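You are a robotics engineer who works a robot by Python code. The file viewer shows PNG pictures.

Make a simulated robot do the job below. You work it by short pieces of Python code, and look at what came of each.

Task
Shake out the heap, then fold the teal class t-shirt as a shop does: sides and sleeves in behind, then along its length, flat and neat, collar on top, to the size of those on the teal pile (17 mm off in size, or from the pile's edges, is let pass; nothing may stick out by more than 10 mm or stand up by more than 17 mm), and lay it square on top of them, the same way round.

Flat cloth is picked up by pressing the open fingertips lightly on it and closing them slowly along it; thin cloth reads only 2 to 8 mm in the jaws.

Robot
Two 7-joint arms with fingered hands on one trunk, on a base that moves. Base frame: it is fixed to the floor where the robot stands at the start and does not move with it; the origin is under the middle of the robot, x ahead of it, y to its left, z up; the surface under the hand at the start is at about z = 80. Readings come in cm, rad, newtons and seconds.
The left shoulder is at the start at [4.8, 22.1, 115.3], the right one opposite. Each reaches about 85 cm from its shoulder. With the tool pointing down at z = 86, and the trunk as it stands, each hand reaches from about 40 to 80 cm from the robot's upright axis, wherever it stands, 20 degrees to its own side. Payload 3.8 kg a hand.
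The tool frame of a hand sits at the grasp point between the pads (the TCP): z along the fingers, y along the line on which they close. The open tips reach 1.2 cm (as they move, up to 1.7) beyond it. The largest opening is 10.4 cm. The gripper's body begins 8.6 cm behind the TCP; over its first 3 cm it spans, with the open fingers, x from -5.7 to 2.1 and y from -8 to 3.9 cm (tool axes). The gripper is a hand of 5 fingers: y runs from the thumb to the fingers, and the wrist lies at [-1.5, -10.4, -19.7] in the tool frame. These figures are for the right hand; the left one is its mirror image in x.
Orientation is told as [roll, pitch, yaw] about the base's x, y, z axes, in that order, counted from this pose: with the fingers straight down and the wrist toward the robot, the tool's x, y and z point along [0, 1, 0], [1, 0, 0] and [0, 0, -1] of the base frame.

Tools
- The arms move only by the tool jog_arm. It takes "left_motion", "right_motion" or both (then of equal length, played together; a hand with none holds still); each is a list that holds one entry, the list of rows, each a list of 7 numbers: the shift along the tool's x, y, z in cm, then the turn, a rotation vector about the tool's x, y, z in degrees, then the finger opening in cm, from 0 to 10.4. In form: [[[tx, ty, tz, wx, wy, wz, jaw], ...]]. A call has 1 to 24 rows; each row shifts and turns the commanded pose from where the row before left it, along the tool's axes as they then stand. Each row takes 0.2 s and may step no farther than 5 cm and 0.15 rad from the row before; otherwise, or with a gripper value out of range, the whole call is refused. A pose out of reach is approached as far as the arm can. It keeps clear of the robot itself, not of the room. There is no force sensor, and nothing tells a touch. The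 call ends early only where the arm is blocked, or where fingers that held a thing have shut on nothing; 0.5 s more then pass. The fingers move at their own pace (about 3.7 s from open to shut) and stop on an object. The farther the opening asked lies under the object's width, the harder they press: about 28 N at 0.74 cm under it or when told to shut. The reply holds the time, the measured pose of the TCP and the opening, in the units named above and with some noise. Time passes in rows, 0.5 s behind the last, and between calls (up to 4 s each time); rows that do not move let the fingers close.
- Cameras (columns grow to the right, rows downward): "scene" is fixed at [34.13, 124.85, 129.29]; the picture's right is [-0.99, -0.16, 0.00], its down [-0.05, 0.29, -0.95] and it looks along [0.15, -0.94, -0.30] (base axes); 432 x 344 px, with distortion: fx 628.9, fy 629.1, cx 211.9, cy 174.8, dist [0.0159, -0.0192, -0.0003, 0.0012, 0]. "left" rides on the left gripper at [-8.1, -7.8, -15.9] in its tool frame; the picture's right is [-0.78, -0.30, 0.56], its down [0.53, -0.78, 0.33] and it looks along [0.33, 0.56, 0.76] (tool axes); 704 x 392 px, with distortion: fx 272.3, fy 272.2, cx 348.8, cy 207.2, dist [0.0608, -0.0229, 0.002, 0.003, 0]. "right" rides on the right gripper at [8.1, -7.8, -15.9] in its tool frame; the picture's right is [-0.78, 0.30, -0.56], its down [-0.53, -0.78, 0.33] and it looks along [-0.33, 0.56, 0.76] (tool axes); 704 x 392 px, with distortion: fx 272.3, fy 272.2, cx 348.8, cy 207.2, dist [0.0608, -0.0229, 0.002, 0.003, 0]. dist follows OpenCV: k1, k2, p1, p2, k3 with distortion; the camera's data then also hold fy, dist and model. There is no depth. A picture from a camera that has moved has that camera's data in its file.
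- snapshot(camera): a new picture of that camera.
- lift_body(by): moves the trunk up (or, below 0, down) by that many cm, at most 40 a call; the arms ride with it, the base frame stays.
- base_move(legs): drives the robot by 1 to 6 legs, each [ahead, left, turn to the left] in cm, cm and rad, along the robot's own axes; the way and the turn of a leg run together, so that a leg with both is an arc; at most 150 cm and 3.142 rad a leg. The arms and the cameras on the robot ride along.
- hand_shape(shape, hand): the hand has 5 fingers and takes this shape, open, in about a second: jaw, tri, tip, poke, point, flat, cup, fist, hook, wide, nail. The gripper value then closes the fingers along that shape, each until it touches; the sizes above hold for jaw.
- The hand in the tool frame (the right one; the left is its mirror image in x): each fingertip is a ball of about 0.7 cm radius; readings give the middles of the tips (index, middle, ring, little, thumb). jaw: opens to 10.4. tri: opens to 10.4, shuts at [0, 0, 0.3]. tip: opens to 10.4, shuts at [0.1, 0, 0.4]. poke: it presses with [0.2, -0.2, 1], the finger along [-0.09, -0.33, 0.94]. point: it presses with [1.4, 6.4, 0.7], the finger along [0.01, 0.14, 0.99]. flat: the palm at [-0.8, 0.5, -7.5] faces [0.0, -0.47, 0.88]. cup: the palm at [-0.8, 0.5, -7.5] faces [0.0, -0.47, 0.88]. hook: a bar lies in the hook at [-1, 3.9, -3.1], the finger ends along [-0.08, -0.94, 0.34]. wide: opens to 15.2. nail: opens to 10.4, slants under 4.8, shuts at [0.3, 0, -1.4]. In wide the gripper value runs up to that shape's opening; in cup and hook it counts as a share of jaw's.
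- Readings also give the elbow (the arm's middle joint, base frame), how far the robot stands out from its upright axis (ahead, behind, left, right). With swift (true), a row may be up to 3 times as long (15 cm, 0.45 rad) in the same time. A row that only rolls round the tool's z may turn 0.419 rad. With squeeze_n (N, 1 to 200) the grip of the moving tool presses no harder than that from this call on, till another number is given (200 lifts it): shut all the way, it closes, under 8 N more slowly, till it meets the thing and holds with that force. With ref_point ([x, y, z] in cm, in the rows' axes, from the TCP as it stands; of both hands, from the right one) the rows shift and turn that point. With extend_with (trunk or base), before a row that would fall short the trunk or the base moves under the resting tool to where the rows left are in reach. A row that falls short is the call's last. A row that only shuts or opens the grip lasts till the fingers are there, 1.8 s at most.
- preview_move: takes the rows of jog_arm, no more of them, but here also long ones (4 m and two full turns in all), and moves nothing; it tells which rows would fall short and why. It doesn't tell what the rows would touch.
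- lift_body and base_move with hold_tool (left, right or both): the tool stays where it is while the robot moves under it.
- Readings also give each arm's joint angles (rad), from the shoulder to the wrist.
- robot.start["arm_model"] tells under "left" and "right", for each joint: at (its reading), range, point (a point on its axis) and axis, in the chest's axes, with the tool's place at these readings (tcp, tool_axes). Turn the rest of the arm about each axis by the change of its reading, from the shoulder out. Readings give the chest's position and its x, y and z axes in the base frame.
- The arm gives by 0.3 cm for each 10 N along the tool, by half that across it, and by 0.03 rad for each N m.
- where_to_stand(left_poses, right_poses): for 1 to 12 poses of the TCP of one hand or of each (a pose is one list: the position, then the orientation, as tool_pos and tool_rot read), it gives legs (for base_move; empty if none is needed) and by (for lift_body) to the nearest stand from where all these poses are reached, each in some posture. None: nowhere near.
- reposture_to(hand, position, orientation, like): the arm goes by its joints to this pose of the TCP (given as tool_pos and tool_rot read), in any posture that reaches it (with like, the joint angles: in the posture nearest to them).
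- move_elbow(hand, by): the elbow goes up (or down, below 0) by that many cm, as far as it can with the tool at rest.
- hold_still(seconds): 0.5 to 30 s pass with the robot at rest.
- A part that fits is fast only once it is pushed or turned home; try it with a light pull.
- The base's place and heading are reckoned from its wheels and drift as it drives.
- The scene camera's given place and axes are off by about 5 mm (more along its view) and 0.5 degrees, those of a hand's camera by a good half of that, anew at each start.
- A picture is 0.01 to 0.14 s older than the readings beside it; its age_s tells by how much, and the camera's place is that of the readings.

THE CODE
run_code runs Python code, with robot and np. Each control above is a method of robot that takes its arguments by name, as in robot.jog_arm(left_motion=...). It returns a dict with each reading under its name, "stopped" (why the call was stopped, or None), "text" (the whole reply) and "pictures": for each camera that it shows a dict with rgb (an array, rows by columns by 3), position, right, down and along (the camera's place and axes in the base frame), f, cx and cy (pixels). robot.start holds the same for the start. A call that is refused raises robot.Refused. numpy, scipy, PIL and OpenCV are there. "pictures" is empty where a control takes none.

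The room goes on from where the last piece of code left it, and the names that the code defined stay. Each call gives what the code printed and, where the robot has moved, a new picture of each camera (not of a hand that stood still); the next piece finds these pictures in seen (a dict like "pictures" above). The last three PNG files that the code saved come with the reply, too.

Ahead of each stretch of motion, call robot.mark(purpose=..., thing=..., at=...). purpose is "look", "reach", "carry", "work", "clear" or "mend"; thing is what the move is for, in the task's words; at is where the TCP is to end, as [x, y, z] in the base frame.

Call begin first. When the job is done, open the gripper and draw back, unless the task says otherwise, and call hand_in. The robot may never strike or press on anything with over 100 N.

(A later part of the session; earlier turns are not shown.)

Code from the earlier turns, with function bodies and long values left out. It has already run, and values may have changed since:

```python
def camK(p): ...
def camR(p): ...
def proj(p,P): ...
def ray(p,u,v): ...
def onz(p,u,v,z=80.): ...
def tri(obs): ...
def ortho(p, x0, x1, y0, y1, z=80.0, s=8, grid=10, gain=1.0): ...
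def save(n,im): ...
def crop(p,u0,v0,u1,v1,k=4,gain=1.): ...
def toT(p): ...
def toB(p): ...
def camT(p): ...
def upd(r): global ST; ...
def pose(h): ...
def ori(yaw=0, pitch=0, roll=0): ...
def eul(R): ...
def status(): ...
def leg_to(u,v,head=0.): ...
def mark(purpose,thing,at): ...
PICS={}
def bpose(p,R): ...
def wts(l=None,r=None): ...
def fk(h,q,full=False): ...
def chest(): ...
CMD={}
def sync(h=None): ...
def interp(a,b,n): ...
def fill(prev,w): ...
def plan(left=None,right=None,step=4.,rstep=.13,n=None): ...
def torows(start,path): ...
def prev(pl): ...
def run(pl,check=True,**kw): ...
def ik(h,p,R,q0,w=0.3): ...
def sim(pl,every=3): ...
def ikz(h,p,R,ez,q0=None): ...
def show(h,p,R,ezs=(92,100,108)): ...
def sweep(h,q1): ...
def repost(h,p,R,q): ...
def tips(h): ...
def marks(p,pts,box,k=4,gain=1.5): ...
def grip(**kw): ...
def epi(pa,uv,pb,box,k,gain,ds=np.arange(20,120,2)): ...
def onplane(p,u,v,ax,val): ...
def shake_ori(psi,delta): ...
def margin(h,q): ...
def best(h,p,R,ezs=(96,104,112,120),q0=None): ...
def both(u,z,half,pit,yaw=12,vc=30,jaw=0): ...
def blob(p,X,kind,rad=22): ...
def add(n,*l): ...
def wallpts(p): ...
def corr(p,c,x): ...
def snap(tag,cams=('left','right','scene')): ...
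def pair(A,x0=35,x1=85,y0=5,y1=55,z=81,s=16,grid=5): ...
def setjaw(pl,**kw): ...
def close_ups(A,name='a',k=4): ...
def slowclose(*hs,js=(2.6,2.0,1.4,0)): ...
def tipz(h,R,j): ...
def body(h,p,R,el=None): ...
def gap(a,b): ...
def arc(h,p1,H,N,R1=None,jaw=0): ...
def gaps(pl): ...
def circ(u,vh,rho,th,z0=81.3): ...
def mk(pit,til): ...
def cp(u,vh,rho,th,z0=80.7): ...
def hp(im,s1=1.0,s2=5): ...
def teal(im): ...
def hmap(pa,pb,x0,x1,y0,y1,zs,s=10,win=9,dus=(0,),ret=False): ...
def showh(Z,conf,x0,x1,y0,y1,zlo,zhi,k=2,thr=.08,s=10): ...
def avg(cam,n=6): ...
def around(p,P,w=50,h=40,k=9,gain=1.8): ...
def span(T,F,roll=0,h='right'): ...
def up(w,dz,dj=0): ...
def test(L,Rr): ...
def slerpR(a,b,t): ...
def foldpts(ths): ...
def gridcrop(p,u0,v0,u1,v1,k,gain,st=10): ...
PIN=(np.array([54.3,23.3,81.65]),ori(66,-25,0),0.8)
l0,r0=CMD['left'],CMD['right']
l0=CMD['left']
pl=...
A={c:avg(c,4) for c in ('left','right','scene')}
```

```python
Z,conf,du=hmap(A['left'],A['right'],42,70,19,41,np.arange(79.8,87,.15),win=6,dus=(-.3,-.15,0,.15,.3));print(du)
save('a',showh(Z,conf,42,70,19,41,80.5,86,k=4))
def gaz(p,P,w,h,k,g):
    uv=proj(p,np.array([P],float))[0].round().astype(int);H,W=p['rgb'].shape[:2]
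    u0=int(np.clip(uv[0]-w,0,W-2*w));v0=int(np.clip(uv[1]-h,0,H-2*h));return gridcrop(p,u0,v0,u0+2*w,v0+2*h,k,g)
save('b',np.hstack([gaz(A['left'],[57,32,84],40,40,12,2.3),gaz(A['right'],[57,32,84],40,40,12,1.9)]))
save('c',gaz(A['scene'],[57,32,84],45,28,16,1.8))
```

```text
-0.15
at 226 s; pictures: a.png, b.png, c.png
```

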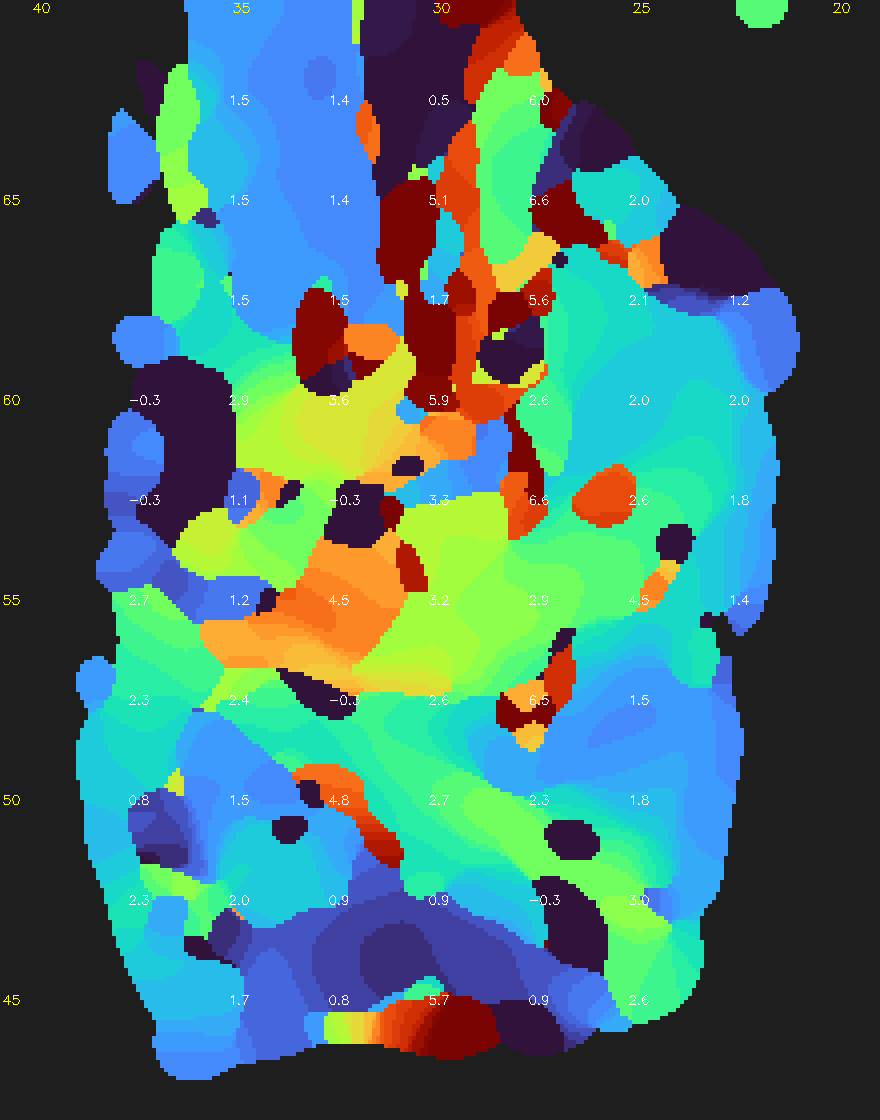

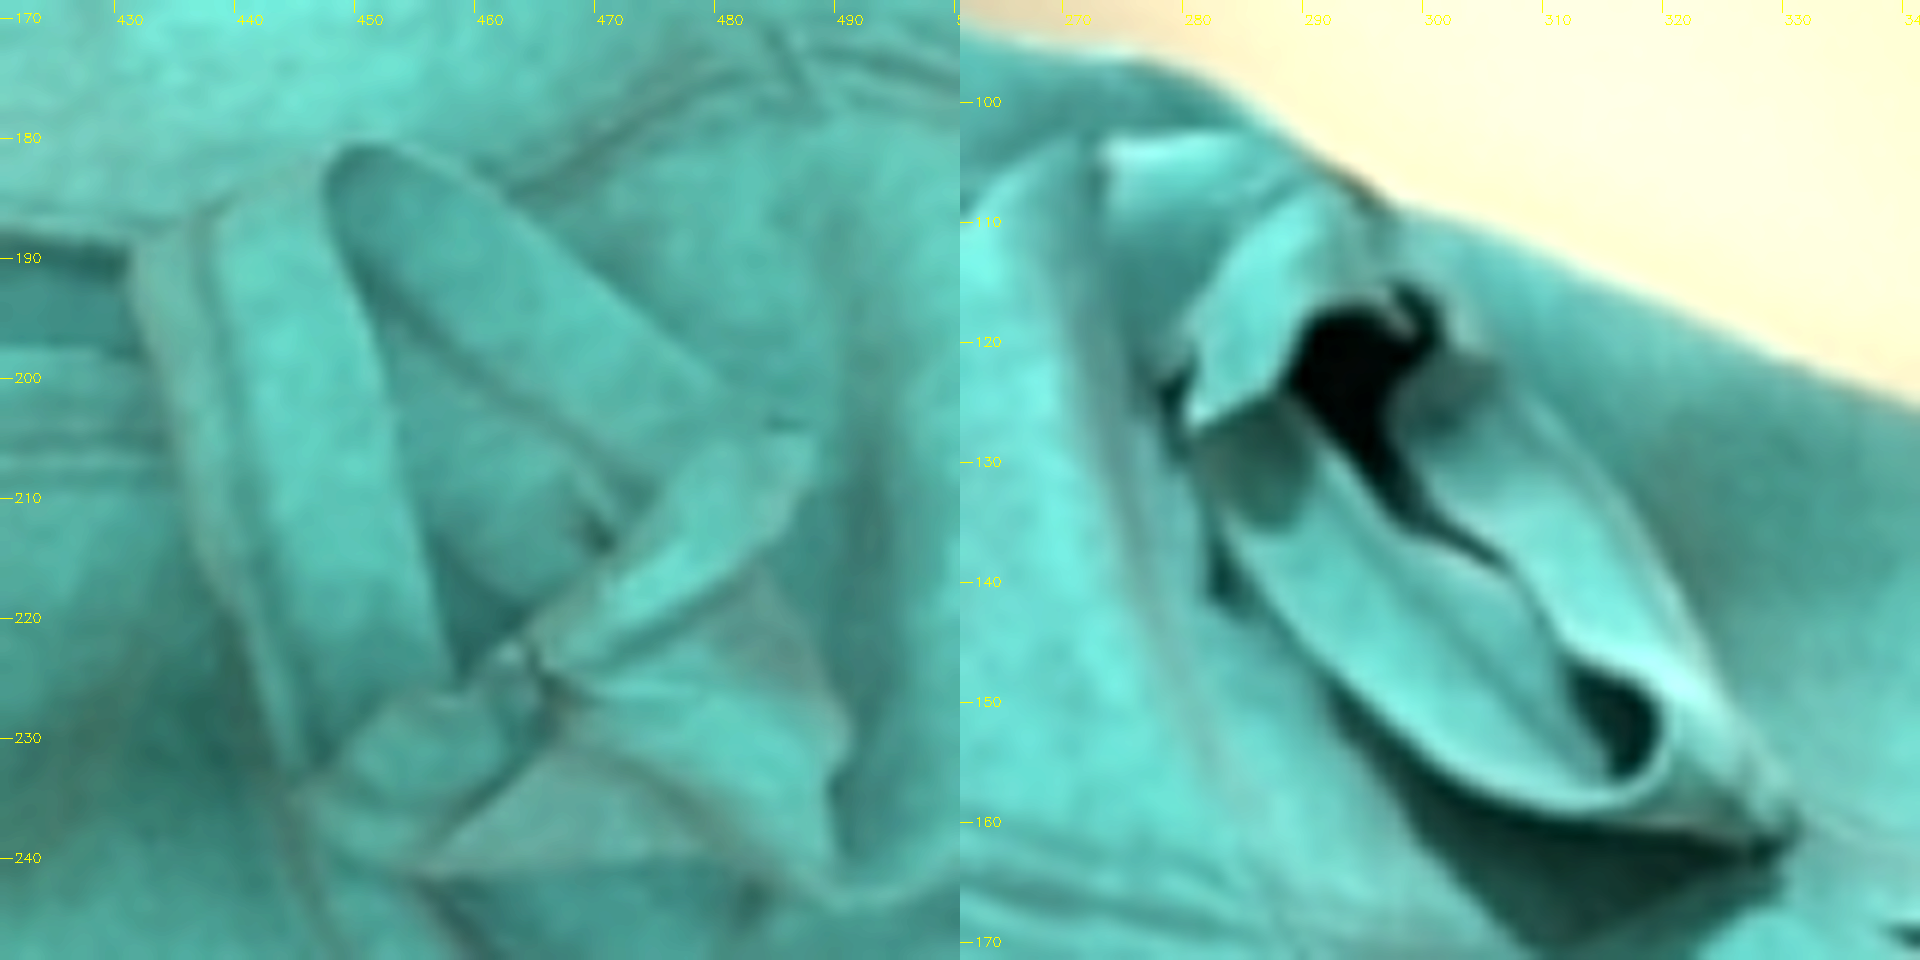

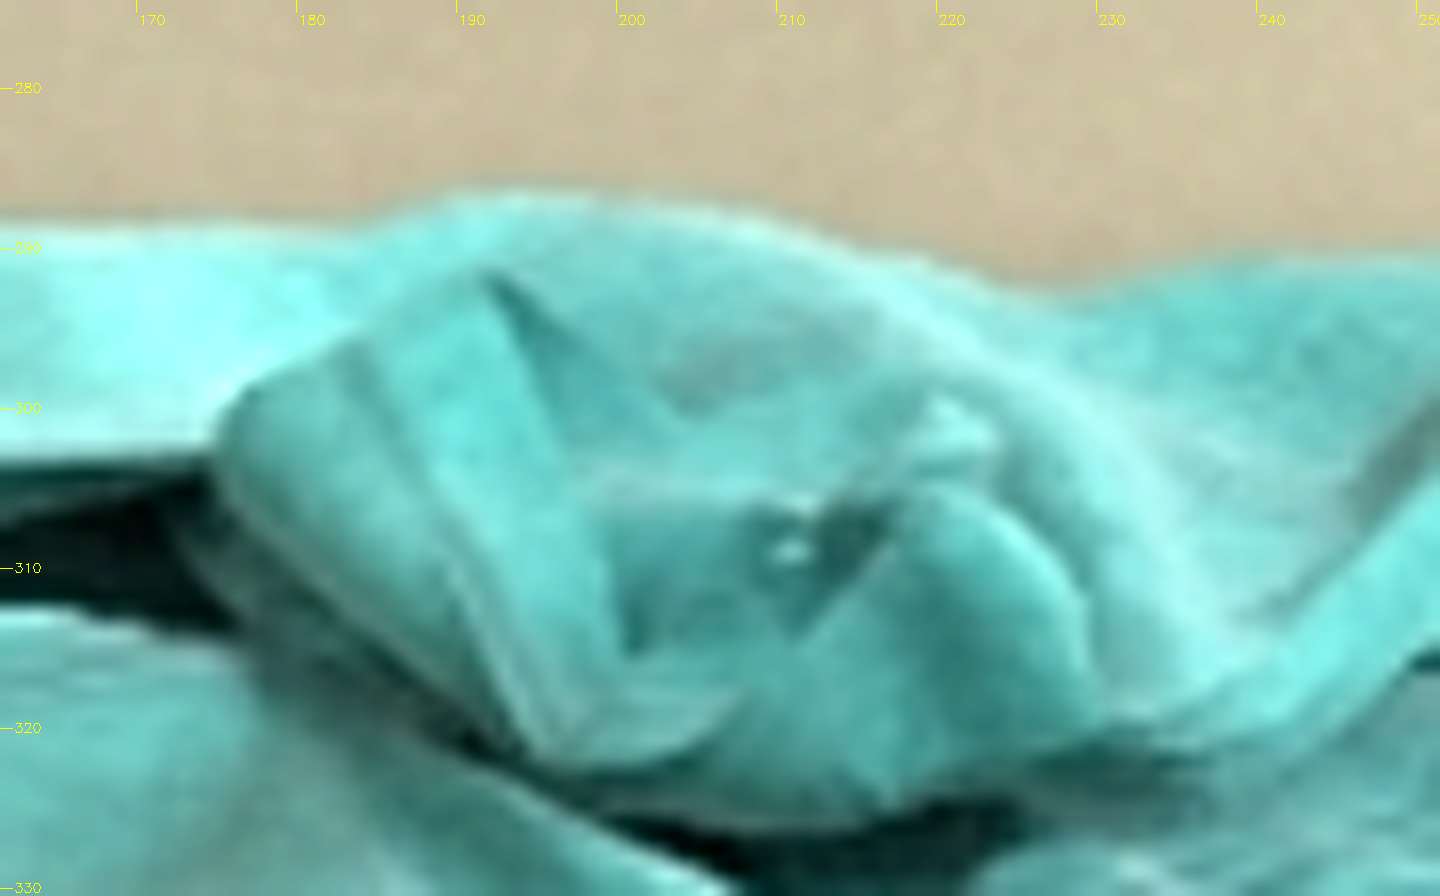

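```python
T=[53.2,25.7,81.15]
Cw=[span(T,[54.8+4.6*t,28.1+6.9*t,z]) for t,z in zip(np.linspace(0,1,18),np.interp(np.linspace(0,1,18),[0,.6,1],[82.3,82.45,82.25]))]
print(Cw[0][0].round(2),eul(Cw[0][1]).round(1),Cw[0][2],Cw[-1][0].round(2),eul(Cw[-1][1]).round(1),Cw[-1][2])
mark('work','right sleeve cuff of the teal t-shirt',Cw[-1][0])
pl=plan(right=[up(Cw[0],5),up(Cw[0],1.6),Cw[0]],step=[3.5,2,.6]);setjaw(pl,right=Cw[0][2])
pl['right']+=Cw[1:11]
gaps(pl);r=run(pl);print(tips('right').round(2))
A={c:avg(c,2) for c in ('left','right','scene')};PICS['s80']=A
save('a',np.hstack([around(A['left'],[57,32,83],70,60,7,2.3),crop(A['right'],240,150,380,270,7,1.8)]));save('c',crop(A['scene'],100,240,320,344,7,1.6))
```

```text
[53.92 26.78 82.05] [ -0.  -23.7  56.3] 1.555237511044843 [56.28 30.32 82.05] [ 0.  -6.1 56.3] 9.681206524679347
gaps [17.6, 15.6, 13.5, 11.6, 12.4, 13.2, 13.4, 13.5, 13.7, 13.1, 12.6, 12.1, 11.7, 11.3, 11.0, 10.7, 10.4, 10.1, 9.8]
preview 19 rows: ok
right err [-0.05 -0.26  0.16] 0.4 tips [[0.56, 3.72, 0.27], [-1.12, 3.69, 0.46], [-2.8, 3.7, -0.05], [-4.35, 3.8, -1.1], [-0.02, -4.21, 0.29]]
left [58.01 42.04 96.95] rpy [  0.1  -8.  -50.1] open 1.46 elbow [ 28.  74. 104.] q [1.246, 1.021, -0.855, 1.965, 1.464, -1.131, -0.054]
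right [55.27 28.62 82.3 ] rpy [  0.4 -10.3  56.2] open 6.46 elbow [ 32. -12. 100.] q [1.227, 0.757, -1.307, 1.932, 1.042, -0.784, 0.199]
base [ 5.6 28. ] 0.003 chest [  7.8  27.9 111.8] t 230.3 stopped None
[[56.87 32.01 82.7 ]
 [58.27 31.08 82.5 ]
 [59.62 30.08 82.99]
 [60.87 29.14 84.03]
 [53.01 25.21 81.26]]
at 230 s; pictures: scene, right, a.png, c.png
```

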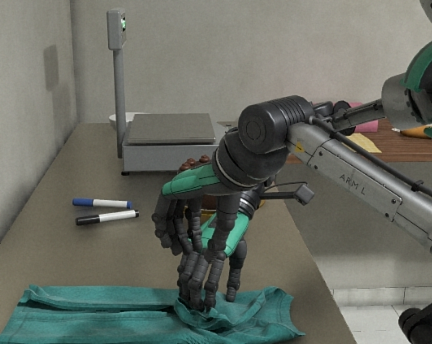

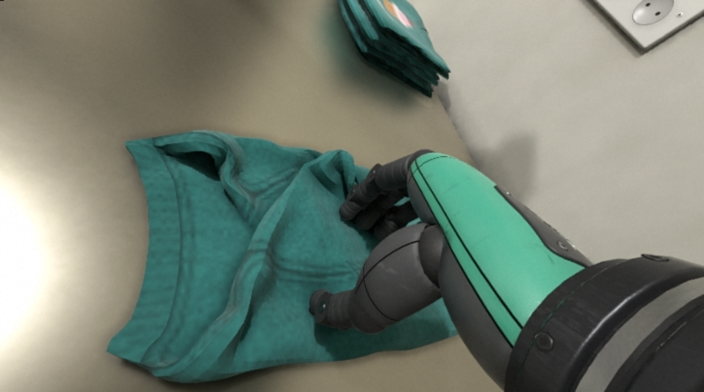

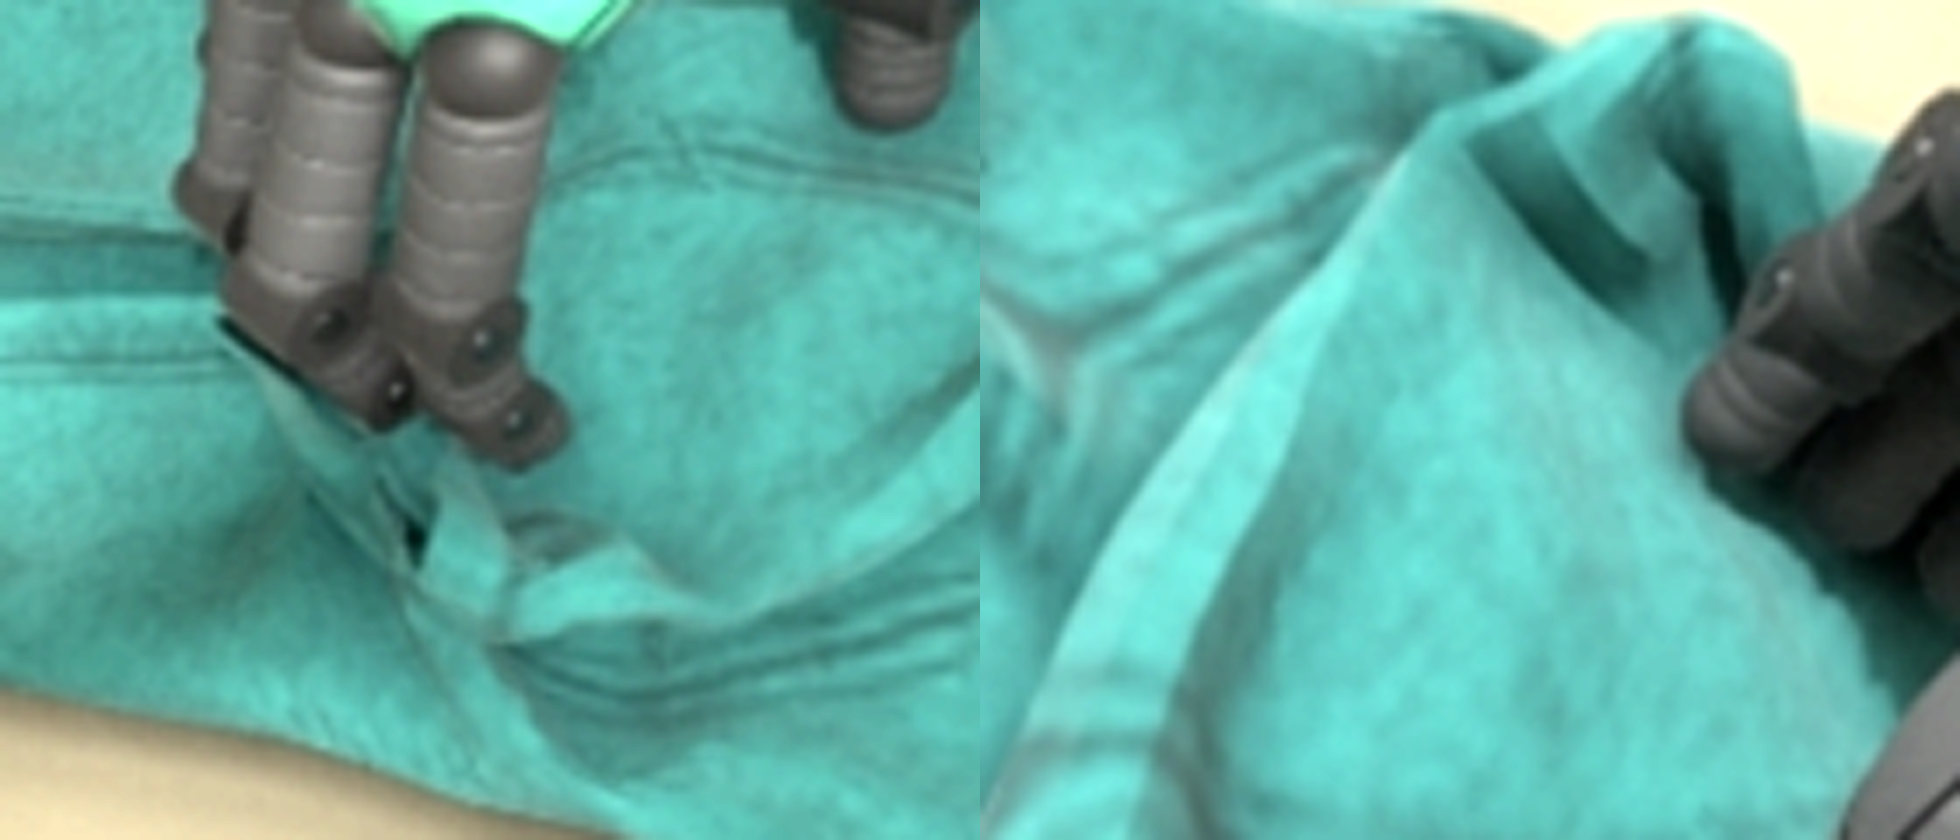

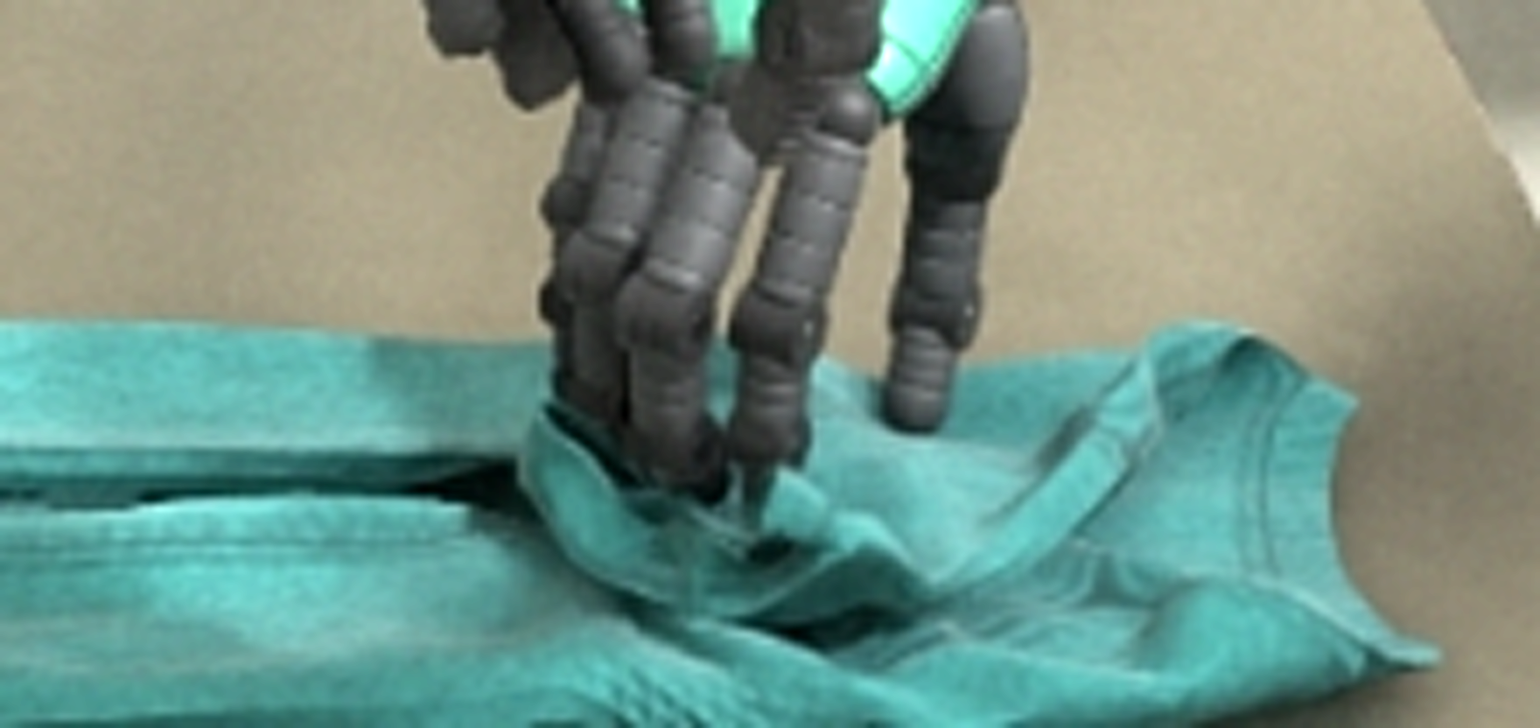

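```python
F0=np.array([54.8+4.6*10/17,28.1+6.9*10/17]);F1=np.array([58.4,35.8])
Cw2=[span(T,[*(F0+(F1-F0)*t),z]) for t,z in zip(np.linspace(0,1,8)[1:],[82.4,82.3,82.25,82.2,82.15,82.1,82.05])]
print(Cw2[-1][2]);r=run({'right':Cw2});print(tips('right').round(2))
A={c:avg(c,2) for c in ('left','right','scene')};PICS['s81']=A
save('a',np.hstack([around(A['left'],[57,33,83],70,60,7,2.3),crop(A['right'],240,130,380,250,7,1.8)]));save('c',crop(A['scene'],100,240,320,344,7,1.6))
```

```text
9.845613191048557
preview 7 rows: ok
right err [-0.1  -0.22  0.16] 0.3 tips [[0.62, 5.17, 0.5], [-1.06, 5.61, 0.36], [-2.77, 5.75, -0.05], [-4.32, 5.26, -1.7], [0.0, -5.87, 0.15]]
left [58.01 42.03 96.95] rpy [  0.1  -8.  -50.1] open 1.46 elbow [ 28.  74. 104.] q [1.246, 1.021, -0.855, 1.965, 1.464, -1.131, -0.054]
right [55.68 30.5  82.11] rpy [ 0.1 -5.3 62.9] open 9.72 elbow [ 35.  -9. 101.] q [1.312, 0.646, -1.351, 1.808, 1.199, -0.86, 0.031]
base [ 5.6 28. ] 0.003 chest [  7.8  27.9 111.8] t 233.4 stopped None
[[57.5  35.41 82.09]
 [59.19 35.02 82.27]
 [60.75 34.33 82.69]
 [61.84 33.05 84.28]
 [53.02 25.31 81.42]]
at 234 s; pictures: scene, right, a.png, c.png
```

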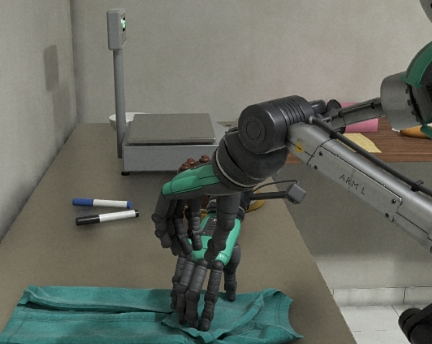

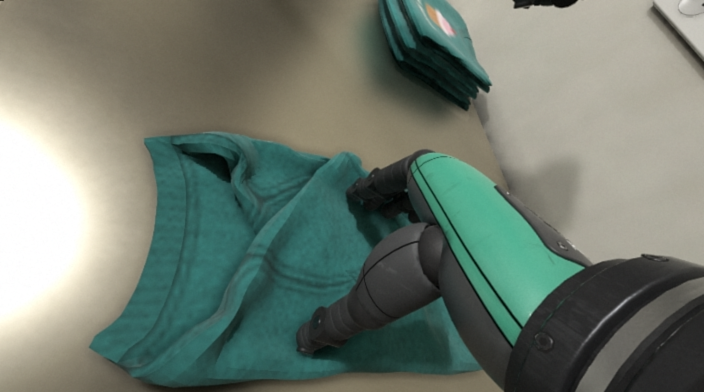

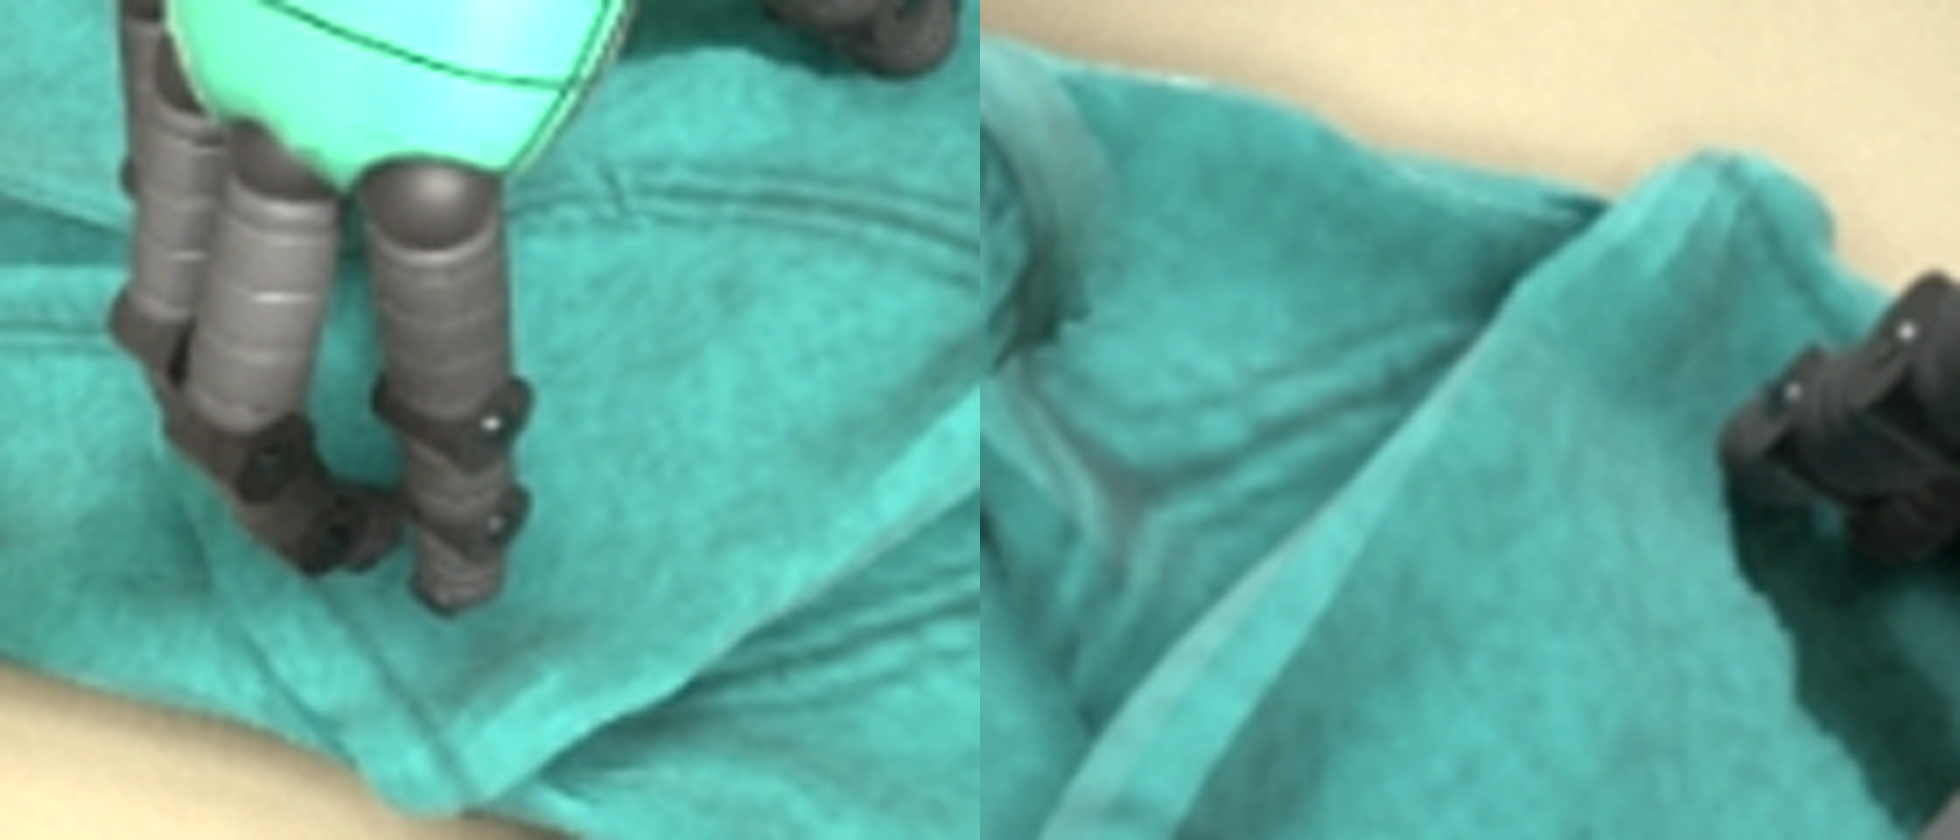

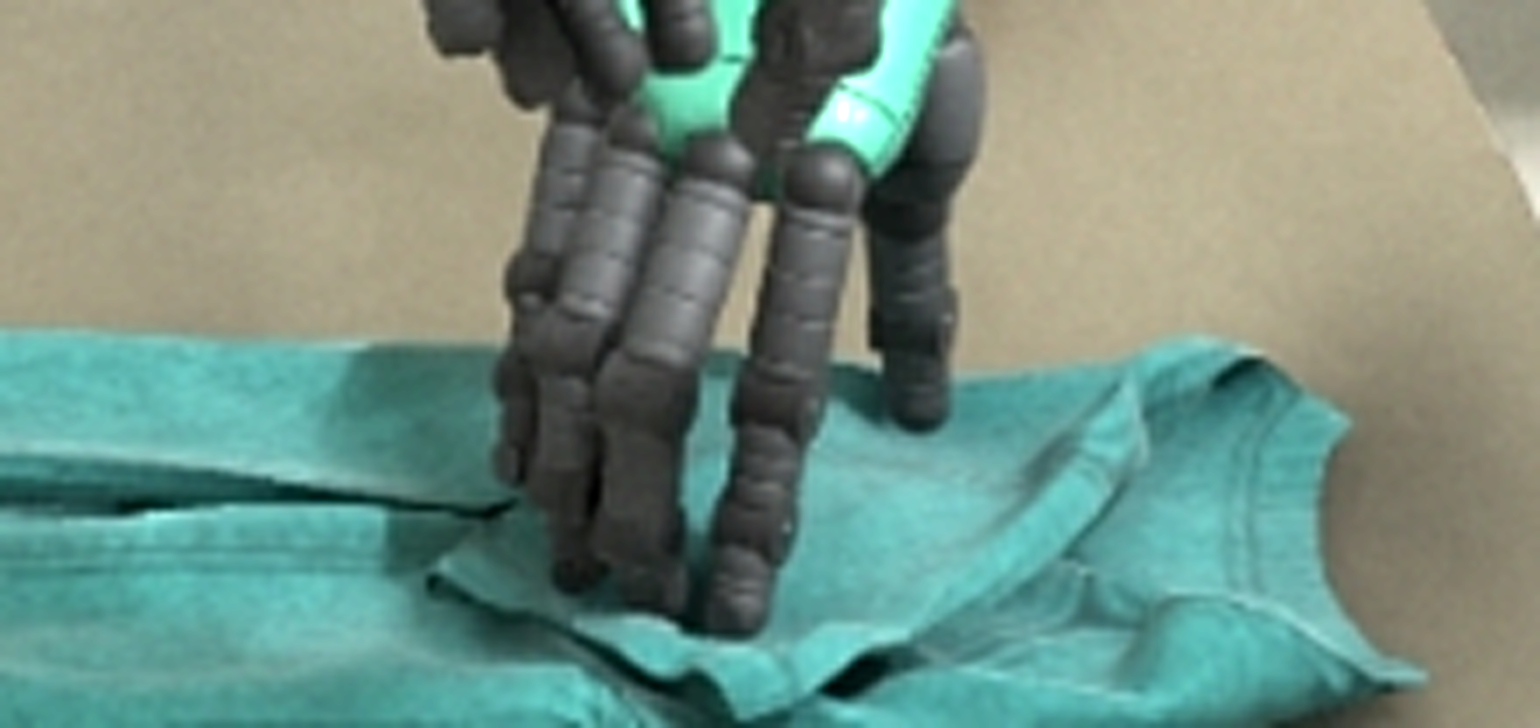

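```python
mark('clear','right sleeve of the teal t-shirt',[57,17,94])
r0=CMD['right']
pl=plan(right=[up(r0,1.2),(r0[0]+[0,-1,3.5],r0[1],9),([57,16,95],ori(48,-2,0),3)],step=[.6,1.5,2.2])
r=run(pl)
A={c:avg(c,4) for c in ('left','right','scene')};PICS['s82']=A
save('a',pair(A,38,92,12,44,z=82,s=24))
Z,conf,du=hmap(A['left'],A['right'],42,70,19,41,np.arange(79.8,85,.15),win=8,dus=(-.3,-.15,0,.15,.3));print(du)
save('b',showh(Z,conf,42,70,19,41,80.5,84.5,k=4));save('c',crop(A['scene'],0,240,320,344,6,1.6))
```

```text
preview 12 rows: ok
right err [-0.01 -0.32  0.05] 0.4 tips [[0.64, 2.27, 0.37], [-1.13, 2.26, 0.37], [-2.73, 2.31, 0.0], [-4.32, 2.46, -1.23], [0.06, -2.51, 0.32]]
left [58.01 42.03 96.94] rpy [  0.1  -8.  -50.1] open 1.46 elbow [ 28.  74. 104.] q [1.244, 1.021, -0.857, 1.965, 1.464, -1.129, -0.054]
right [56.99 15.68 95.05] rpy [ 0.3 -2.2 48. ] open 3.31 elbow [ 29. -18. 107.] q [1.471, 1.016, -1.148, 1.979, 1.445, -1.112, 0.099]
base [ 5.6 28. ] 0.004 chest [  7.8  27.9 111.8] t 236.6 stopped None
0
at 237 s; pictures: scene, right, a.png, b.png, c.png
```

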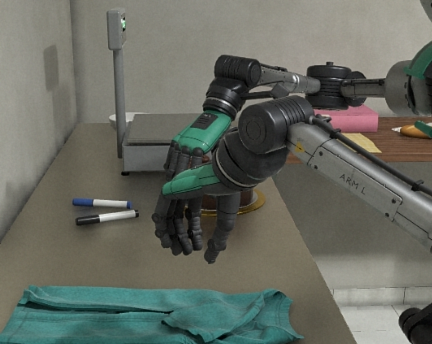

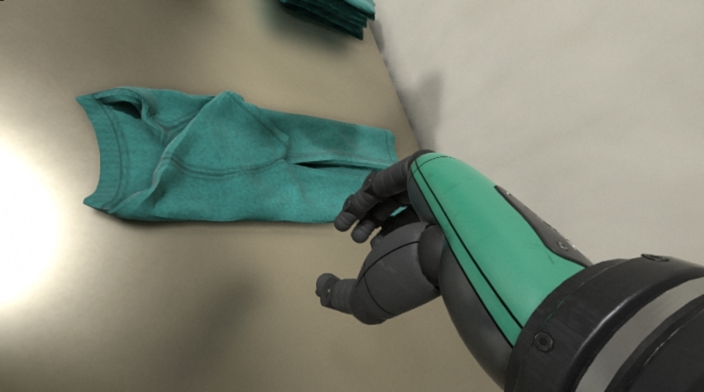

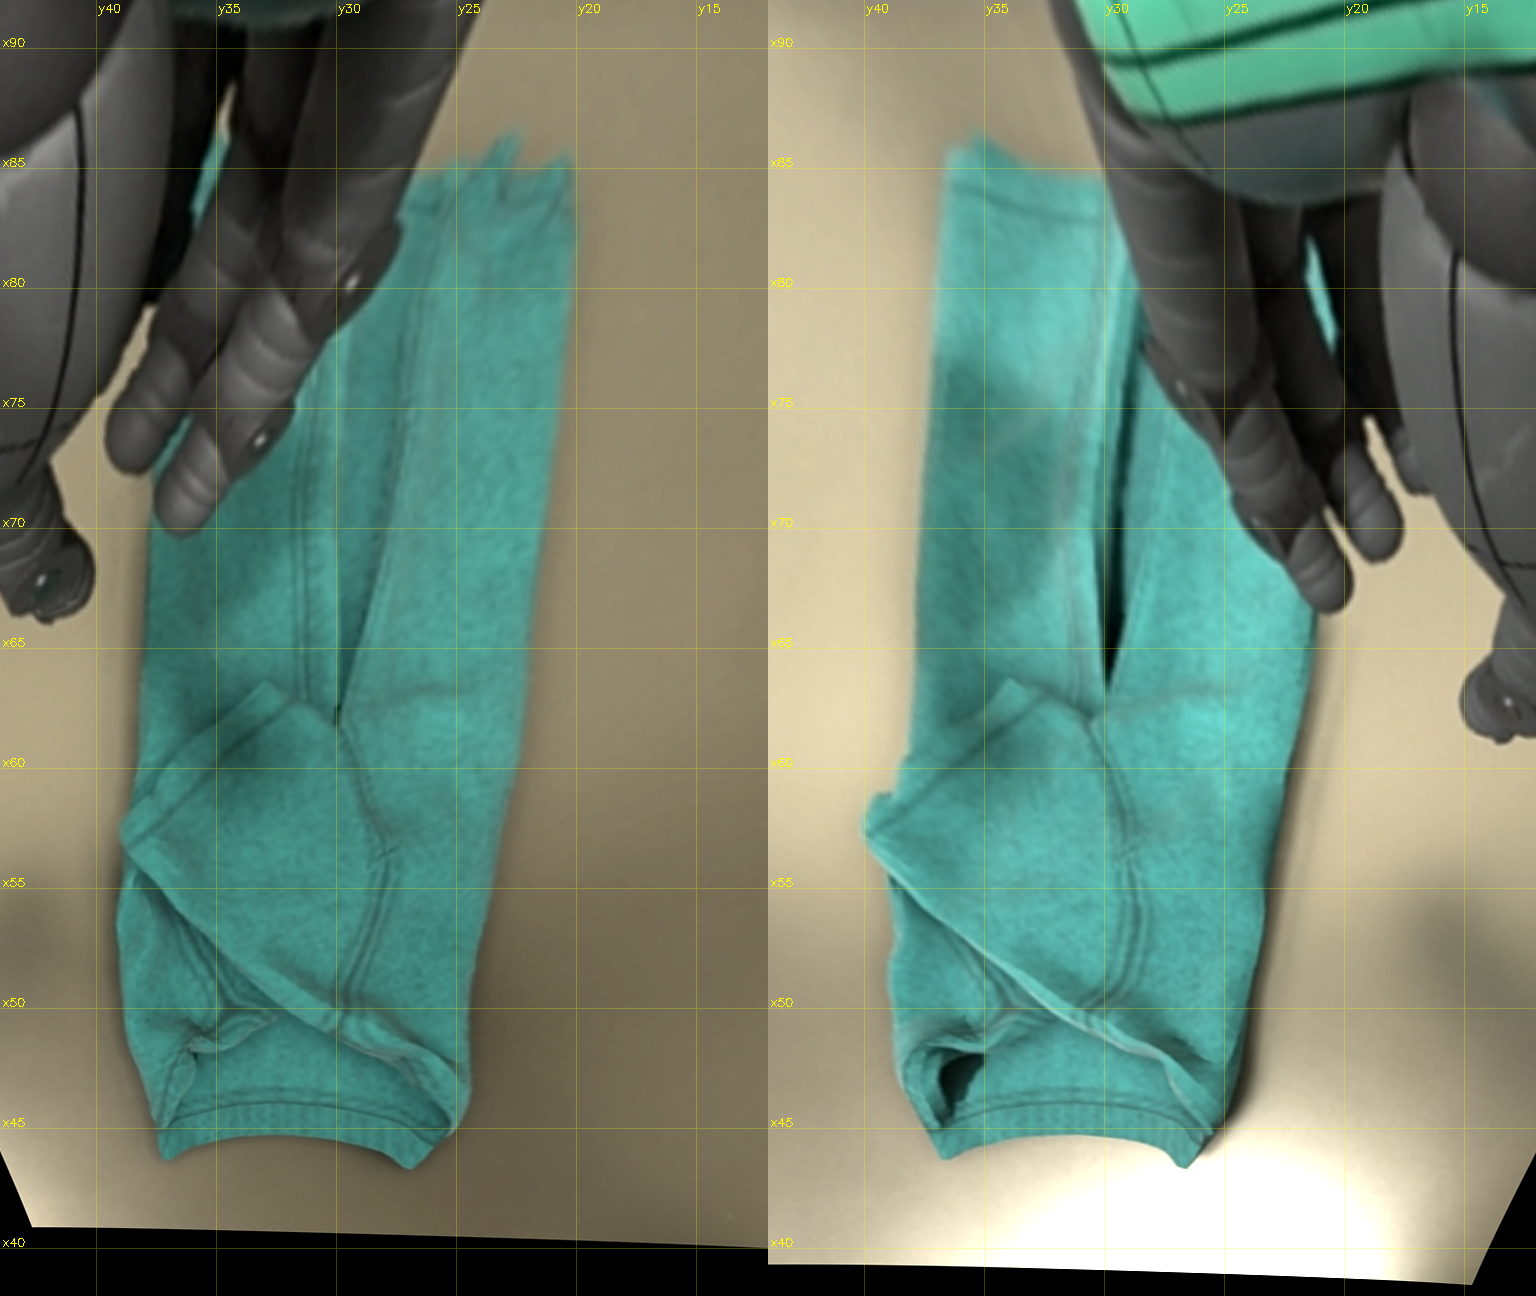

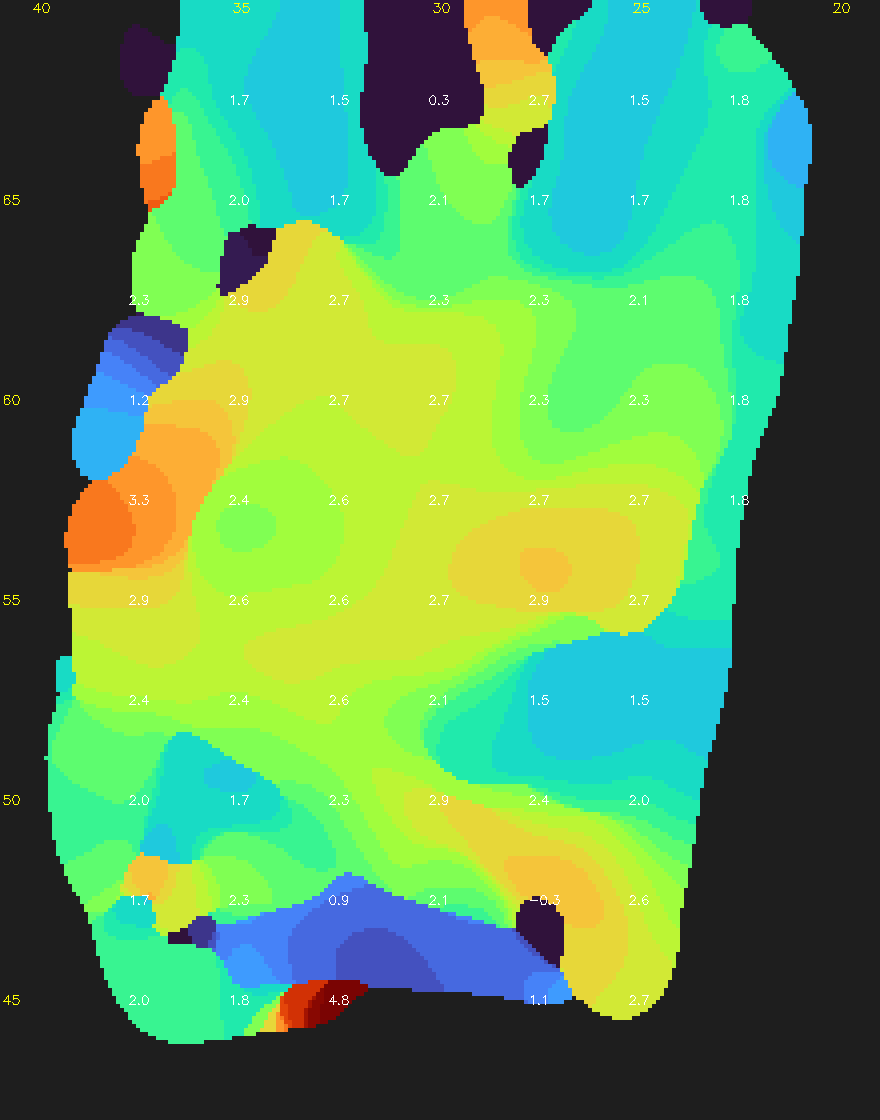

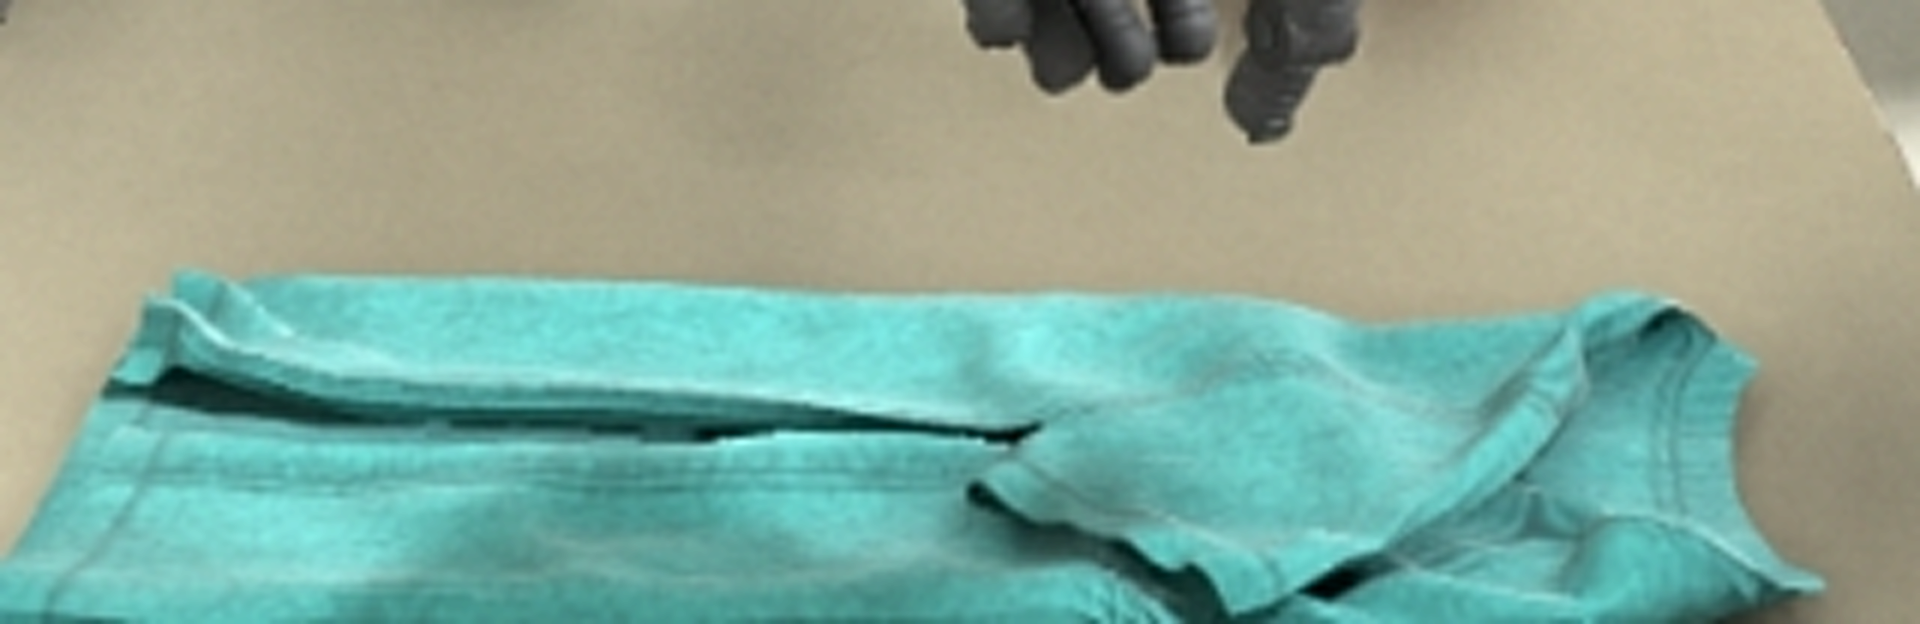

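```python
PL=(np.array([50.2,36.4,81.4]),ori(-38,-12,0),0.3)
S0=(np.array([52.2,28.7,82.05]),ori(76,-14,0),0.3)
mark('work','right side fold of the teal t-shirt',S0[0]+[-.4,-4,0])
pl=plan(left=[up(PL,6),up(PL,1.5),PL],right=[up(S0,5),up(S0,1.5),S0],step=[3.5,2.3,.6])
setjaw(pl,left=.3,right=.3)
gaps(pl);prev(pl)
```

```text
gaps [14.7, 11.1, 7.5, 4.0, 0.6, 0.6, 0.7, 0.7, 0.7, 0.7]
preview 10 rows: ok
at 237 s; pictures: scene
```

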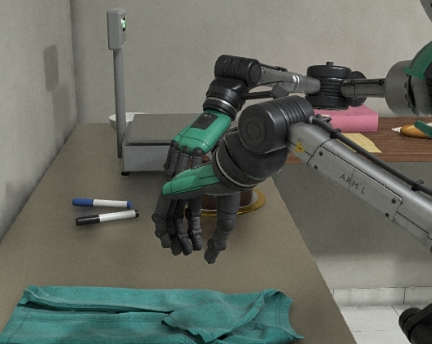

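```python
PL=(np.array([50.3,36.2,81.55]),ori(-45,-24,0),0.3)
S0=(np.array([52.2,28.8,82.08]),ori(78,-23,0),0.3)
pl=plan(left=[up(PL,6),up(PL,1.5),PL],right=[up(S0,5),up(S0,1.5),S0],step=[3.5,2.3,.6])
setjaw(pl,left=.3,right=.3)
gaps(pl);r=run(pl)
S1=(S0[0]+[-.25,-2,0],S0[1],.3)
A0={c:avg(c,2) for c in ('left','right','scene')};PICS['s83']=A0
r=run(plan(right=[S1],step=.5))
A={c:avg(c,2) for c in ('left','right','scene')};PICS['s84']=A
save('a',np.hstack([ortho(B['right'],40,66,16,42,z=81.5,s=32,grid=2,gain=1.6) for B in (A0,A)]))
save('b',np.hstack([ortho(B['left'],40,66,16,42,z=81.5,s=32,grid=2,gain=2.1) for B in (A0,A)]))
```

```text
gaps [14.8, 11.3, 7.9, 4.6, 1.4, 1.3, 1.4, 1.4, 1.4, 1.4]
preview 10 rows: ok
left err [-0.   -0.05  0.1 ] 0.3 tips [[-0.62, 0.89, 0.41], [1.15, 0.92, 0.39], [2.76, 0.92, 0.05], [4.32, 1.14, -1.2], [0.04, -0.68, 0.27]]
right err [-0.05 -0.22  0.16] 0.2 tips [[0.57, 0.89, 0.43], [-1.07, 0.9, 0.41], [-2.71, 0.9, 0.04], [-4.24, 1.23, -1.22], [-0.03, -0.93, 0.33]]
left [50.3  36.15 81.65] rpy [  0.3 -24.1 -45.2] open 0.29 elbow [ 19.  76. 100.] q [0.665, 1.162, -0.967, 2.279, 0.567, -0.475, 0.503]
right [52.15 28.58 82.24] rpy [  0.2 -23.1  77.8] open 0.22 elbow [ 29. -14.  98.] q [1.079, 0.845, -1.211, 1.883, 1.721, -0.62, -0.719]
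base [ 5.6 28. ] 0.004 chest [  7.8  27.9 111.8] t 239.1 stopped None
preview 5 rows: ok
right err [-0.12 -0.24  0.16] 0.3 tips [[0.57, 0.89, 0.43], [-1.07, 0.9, 0.41], [-2.71, 0.9, 0.04], [-4.24, 1.23, -1.22], [-0.03, -0.93, 0.33]]
left [50.3  36.19 81.48] rpy [  0.2 -24.  -45.2] open 0.29 elbow [ 19.  76. 100.] q [0.663, 1.162, -0.969, 2.278, 0.567, -0.475, 0.503]
right [51.83 26.56 82.24] rpy [  0.2 -23.2  77.8] open 0.22 elbow [ 28. -15.  99.] q [1.049, 0.901, -1.178, 1.904, 1.775, -0.635, -0.78]
base [ 5.6 28. ] 0.004 chest [  7.8  27.9 111.8] t 240.7 stopped None
at 241 s; pictures: scene, right, left, a.png, b.png
```

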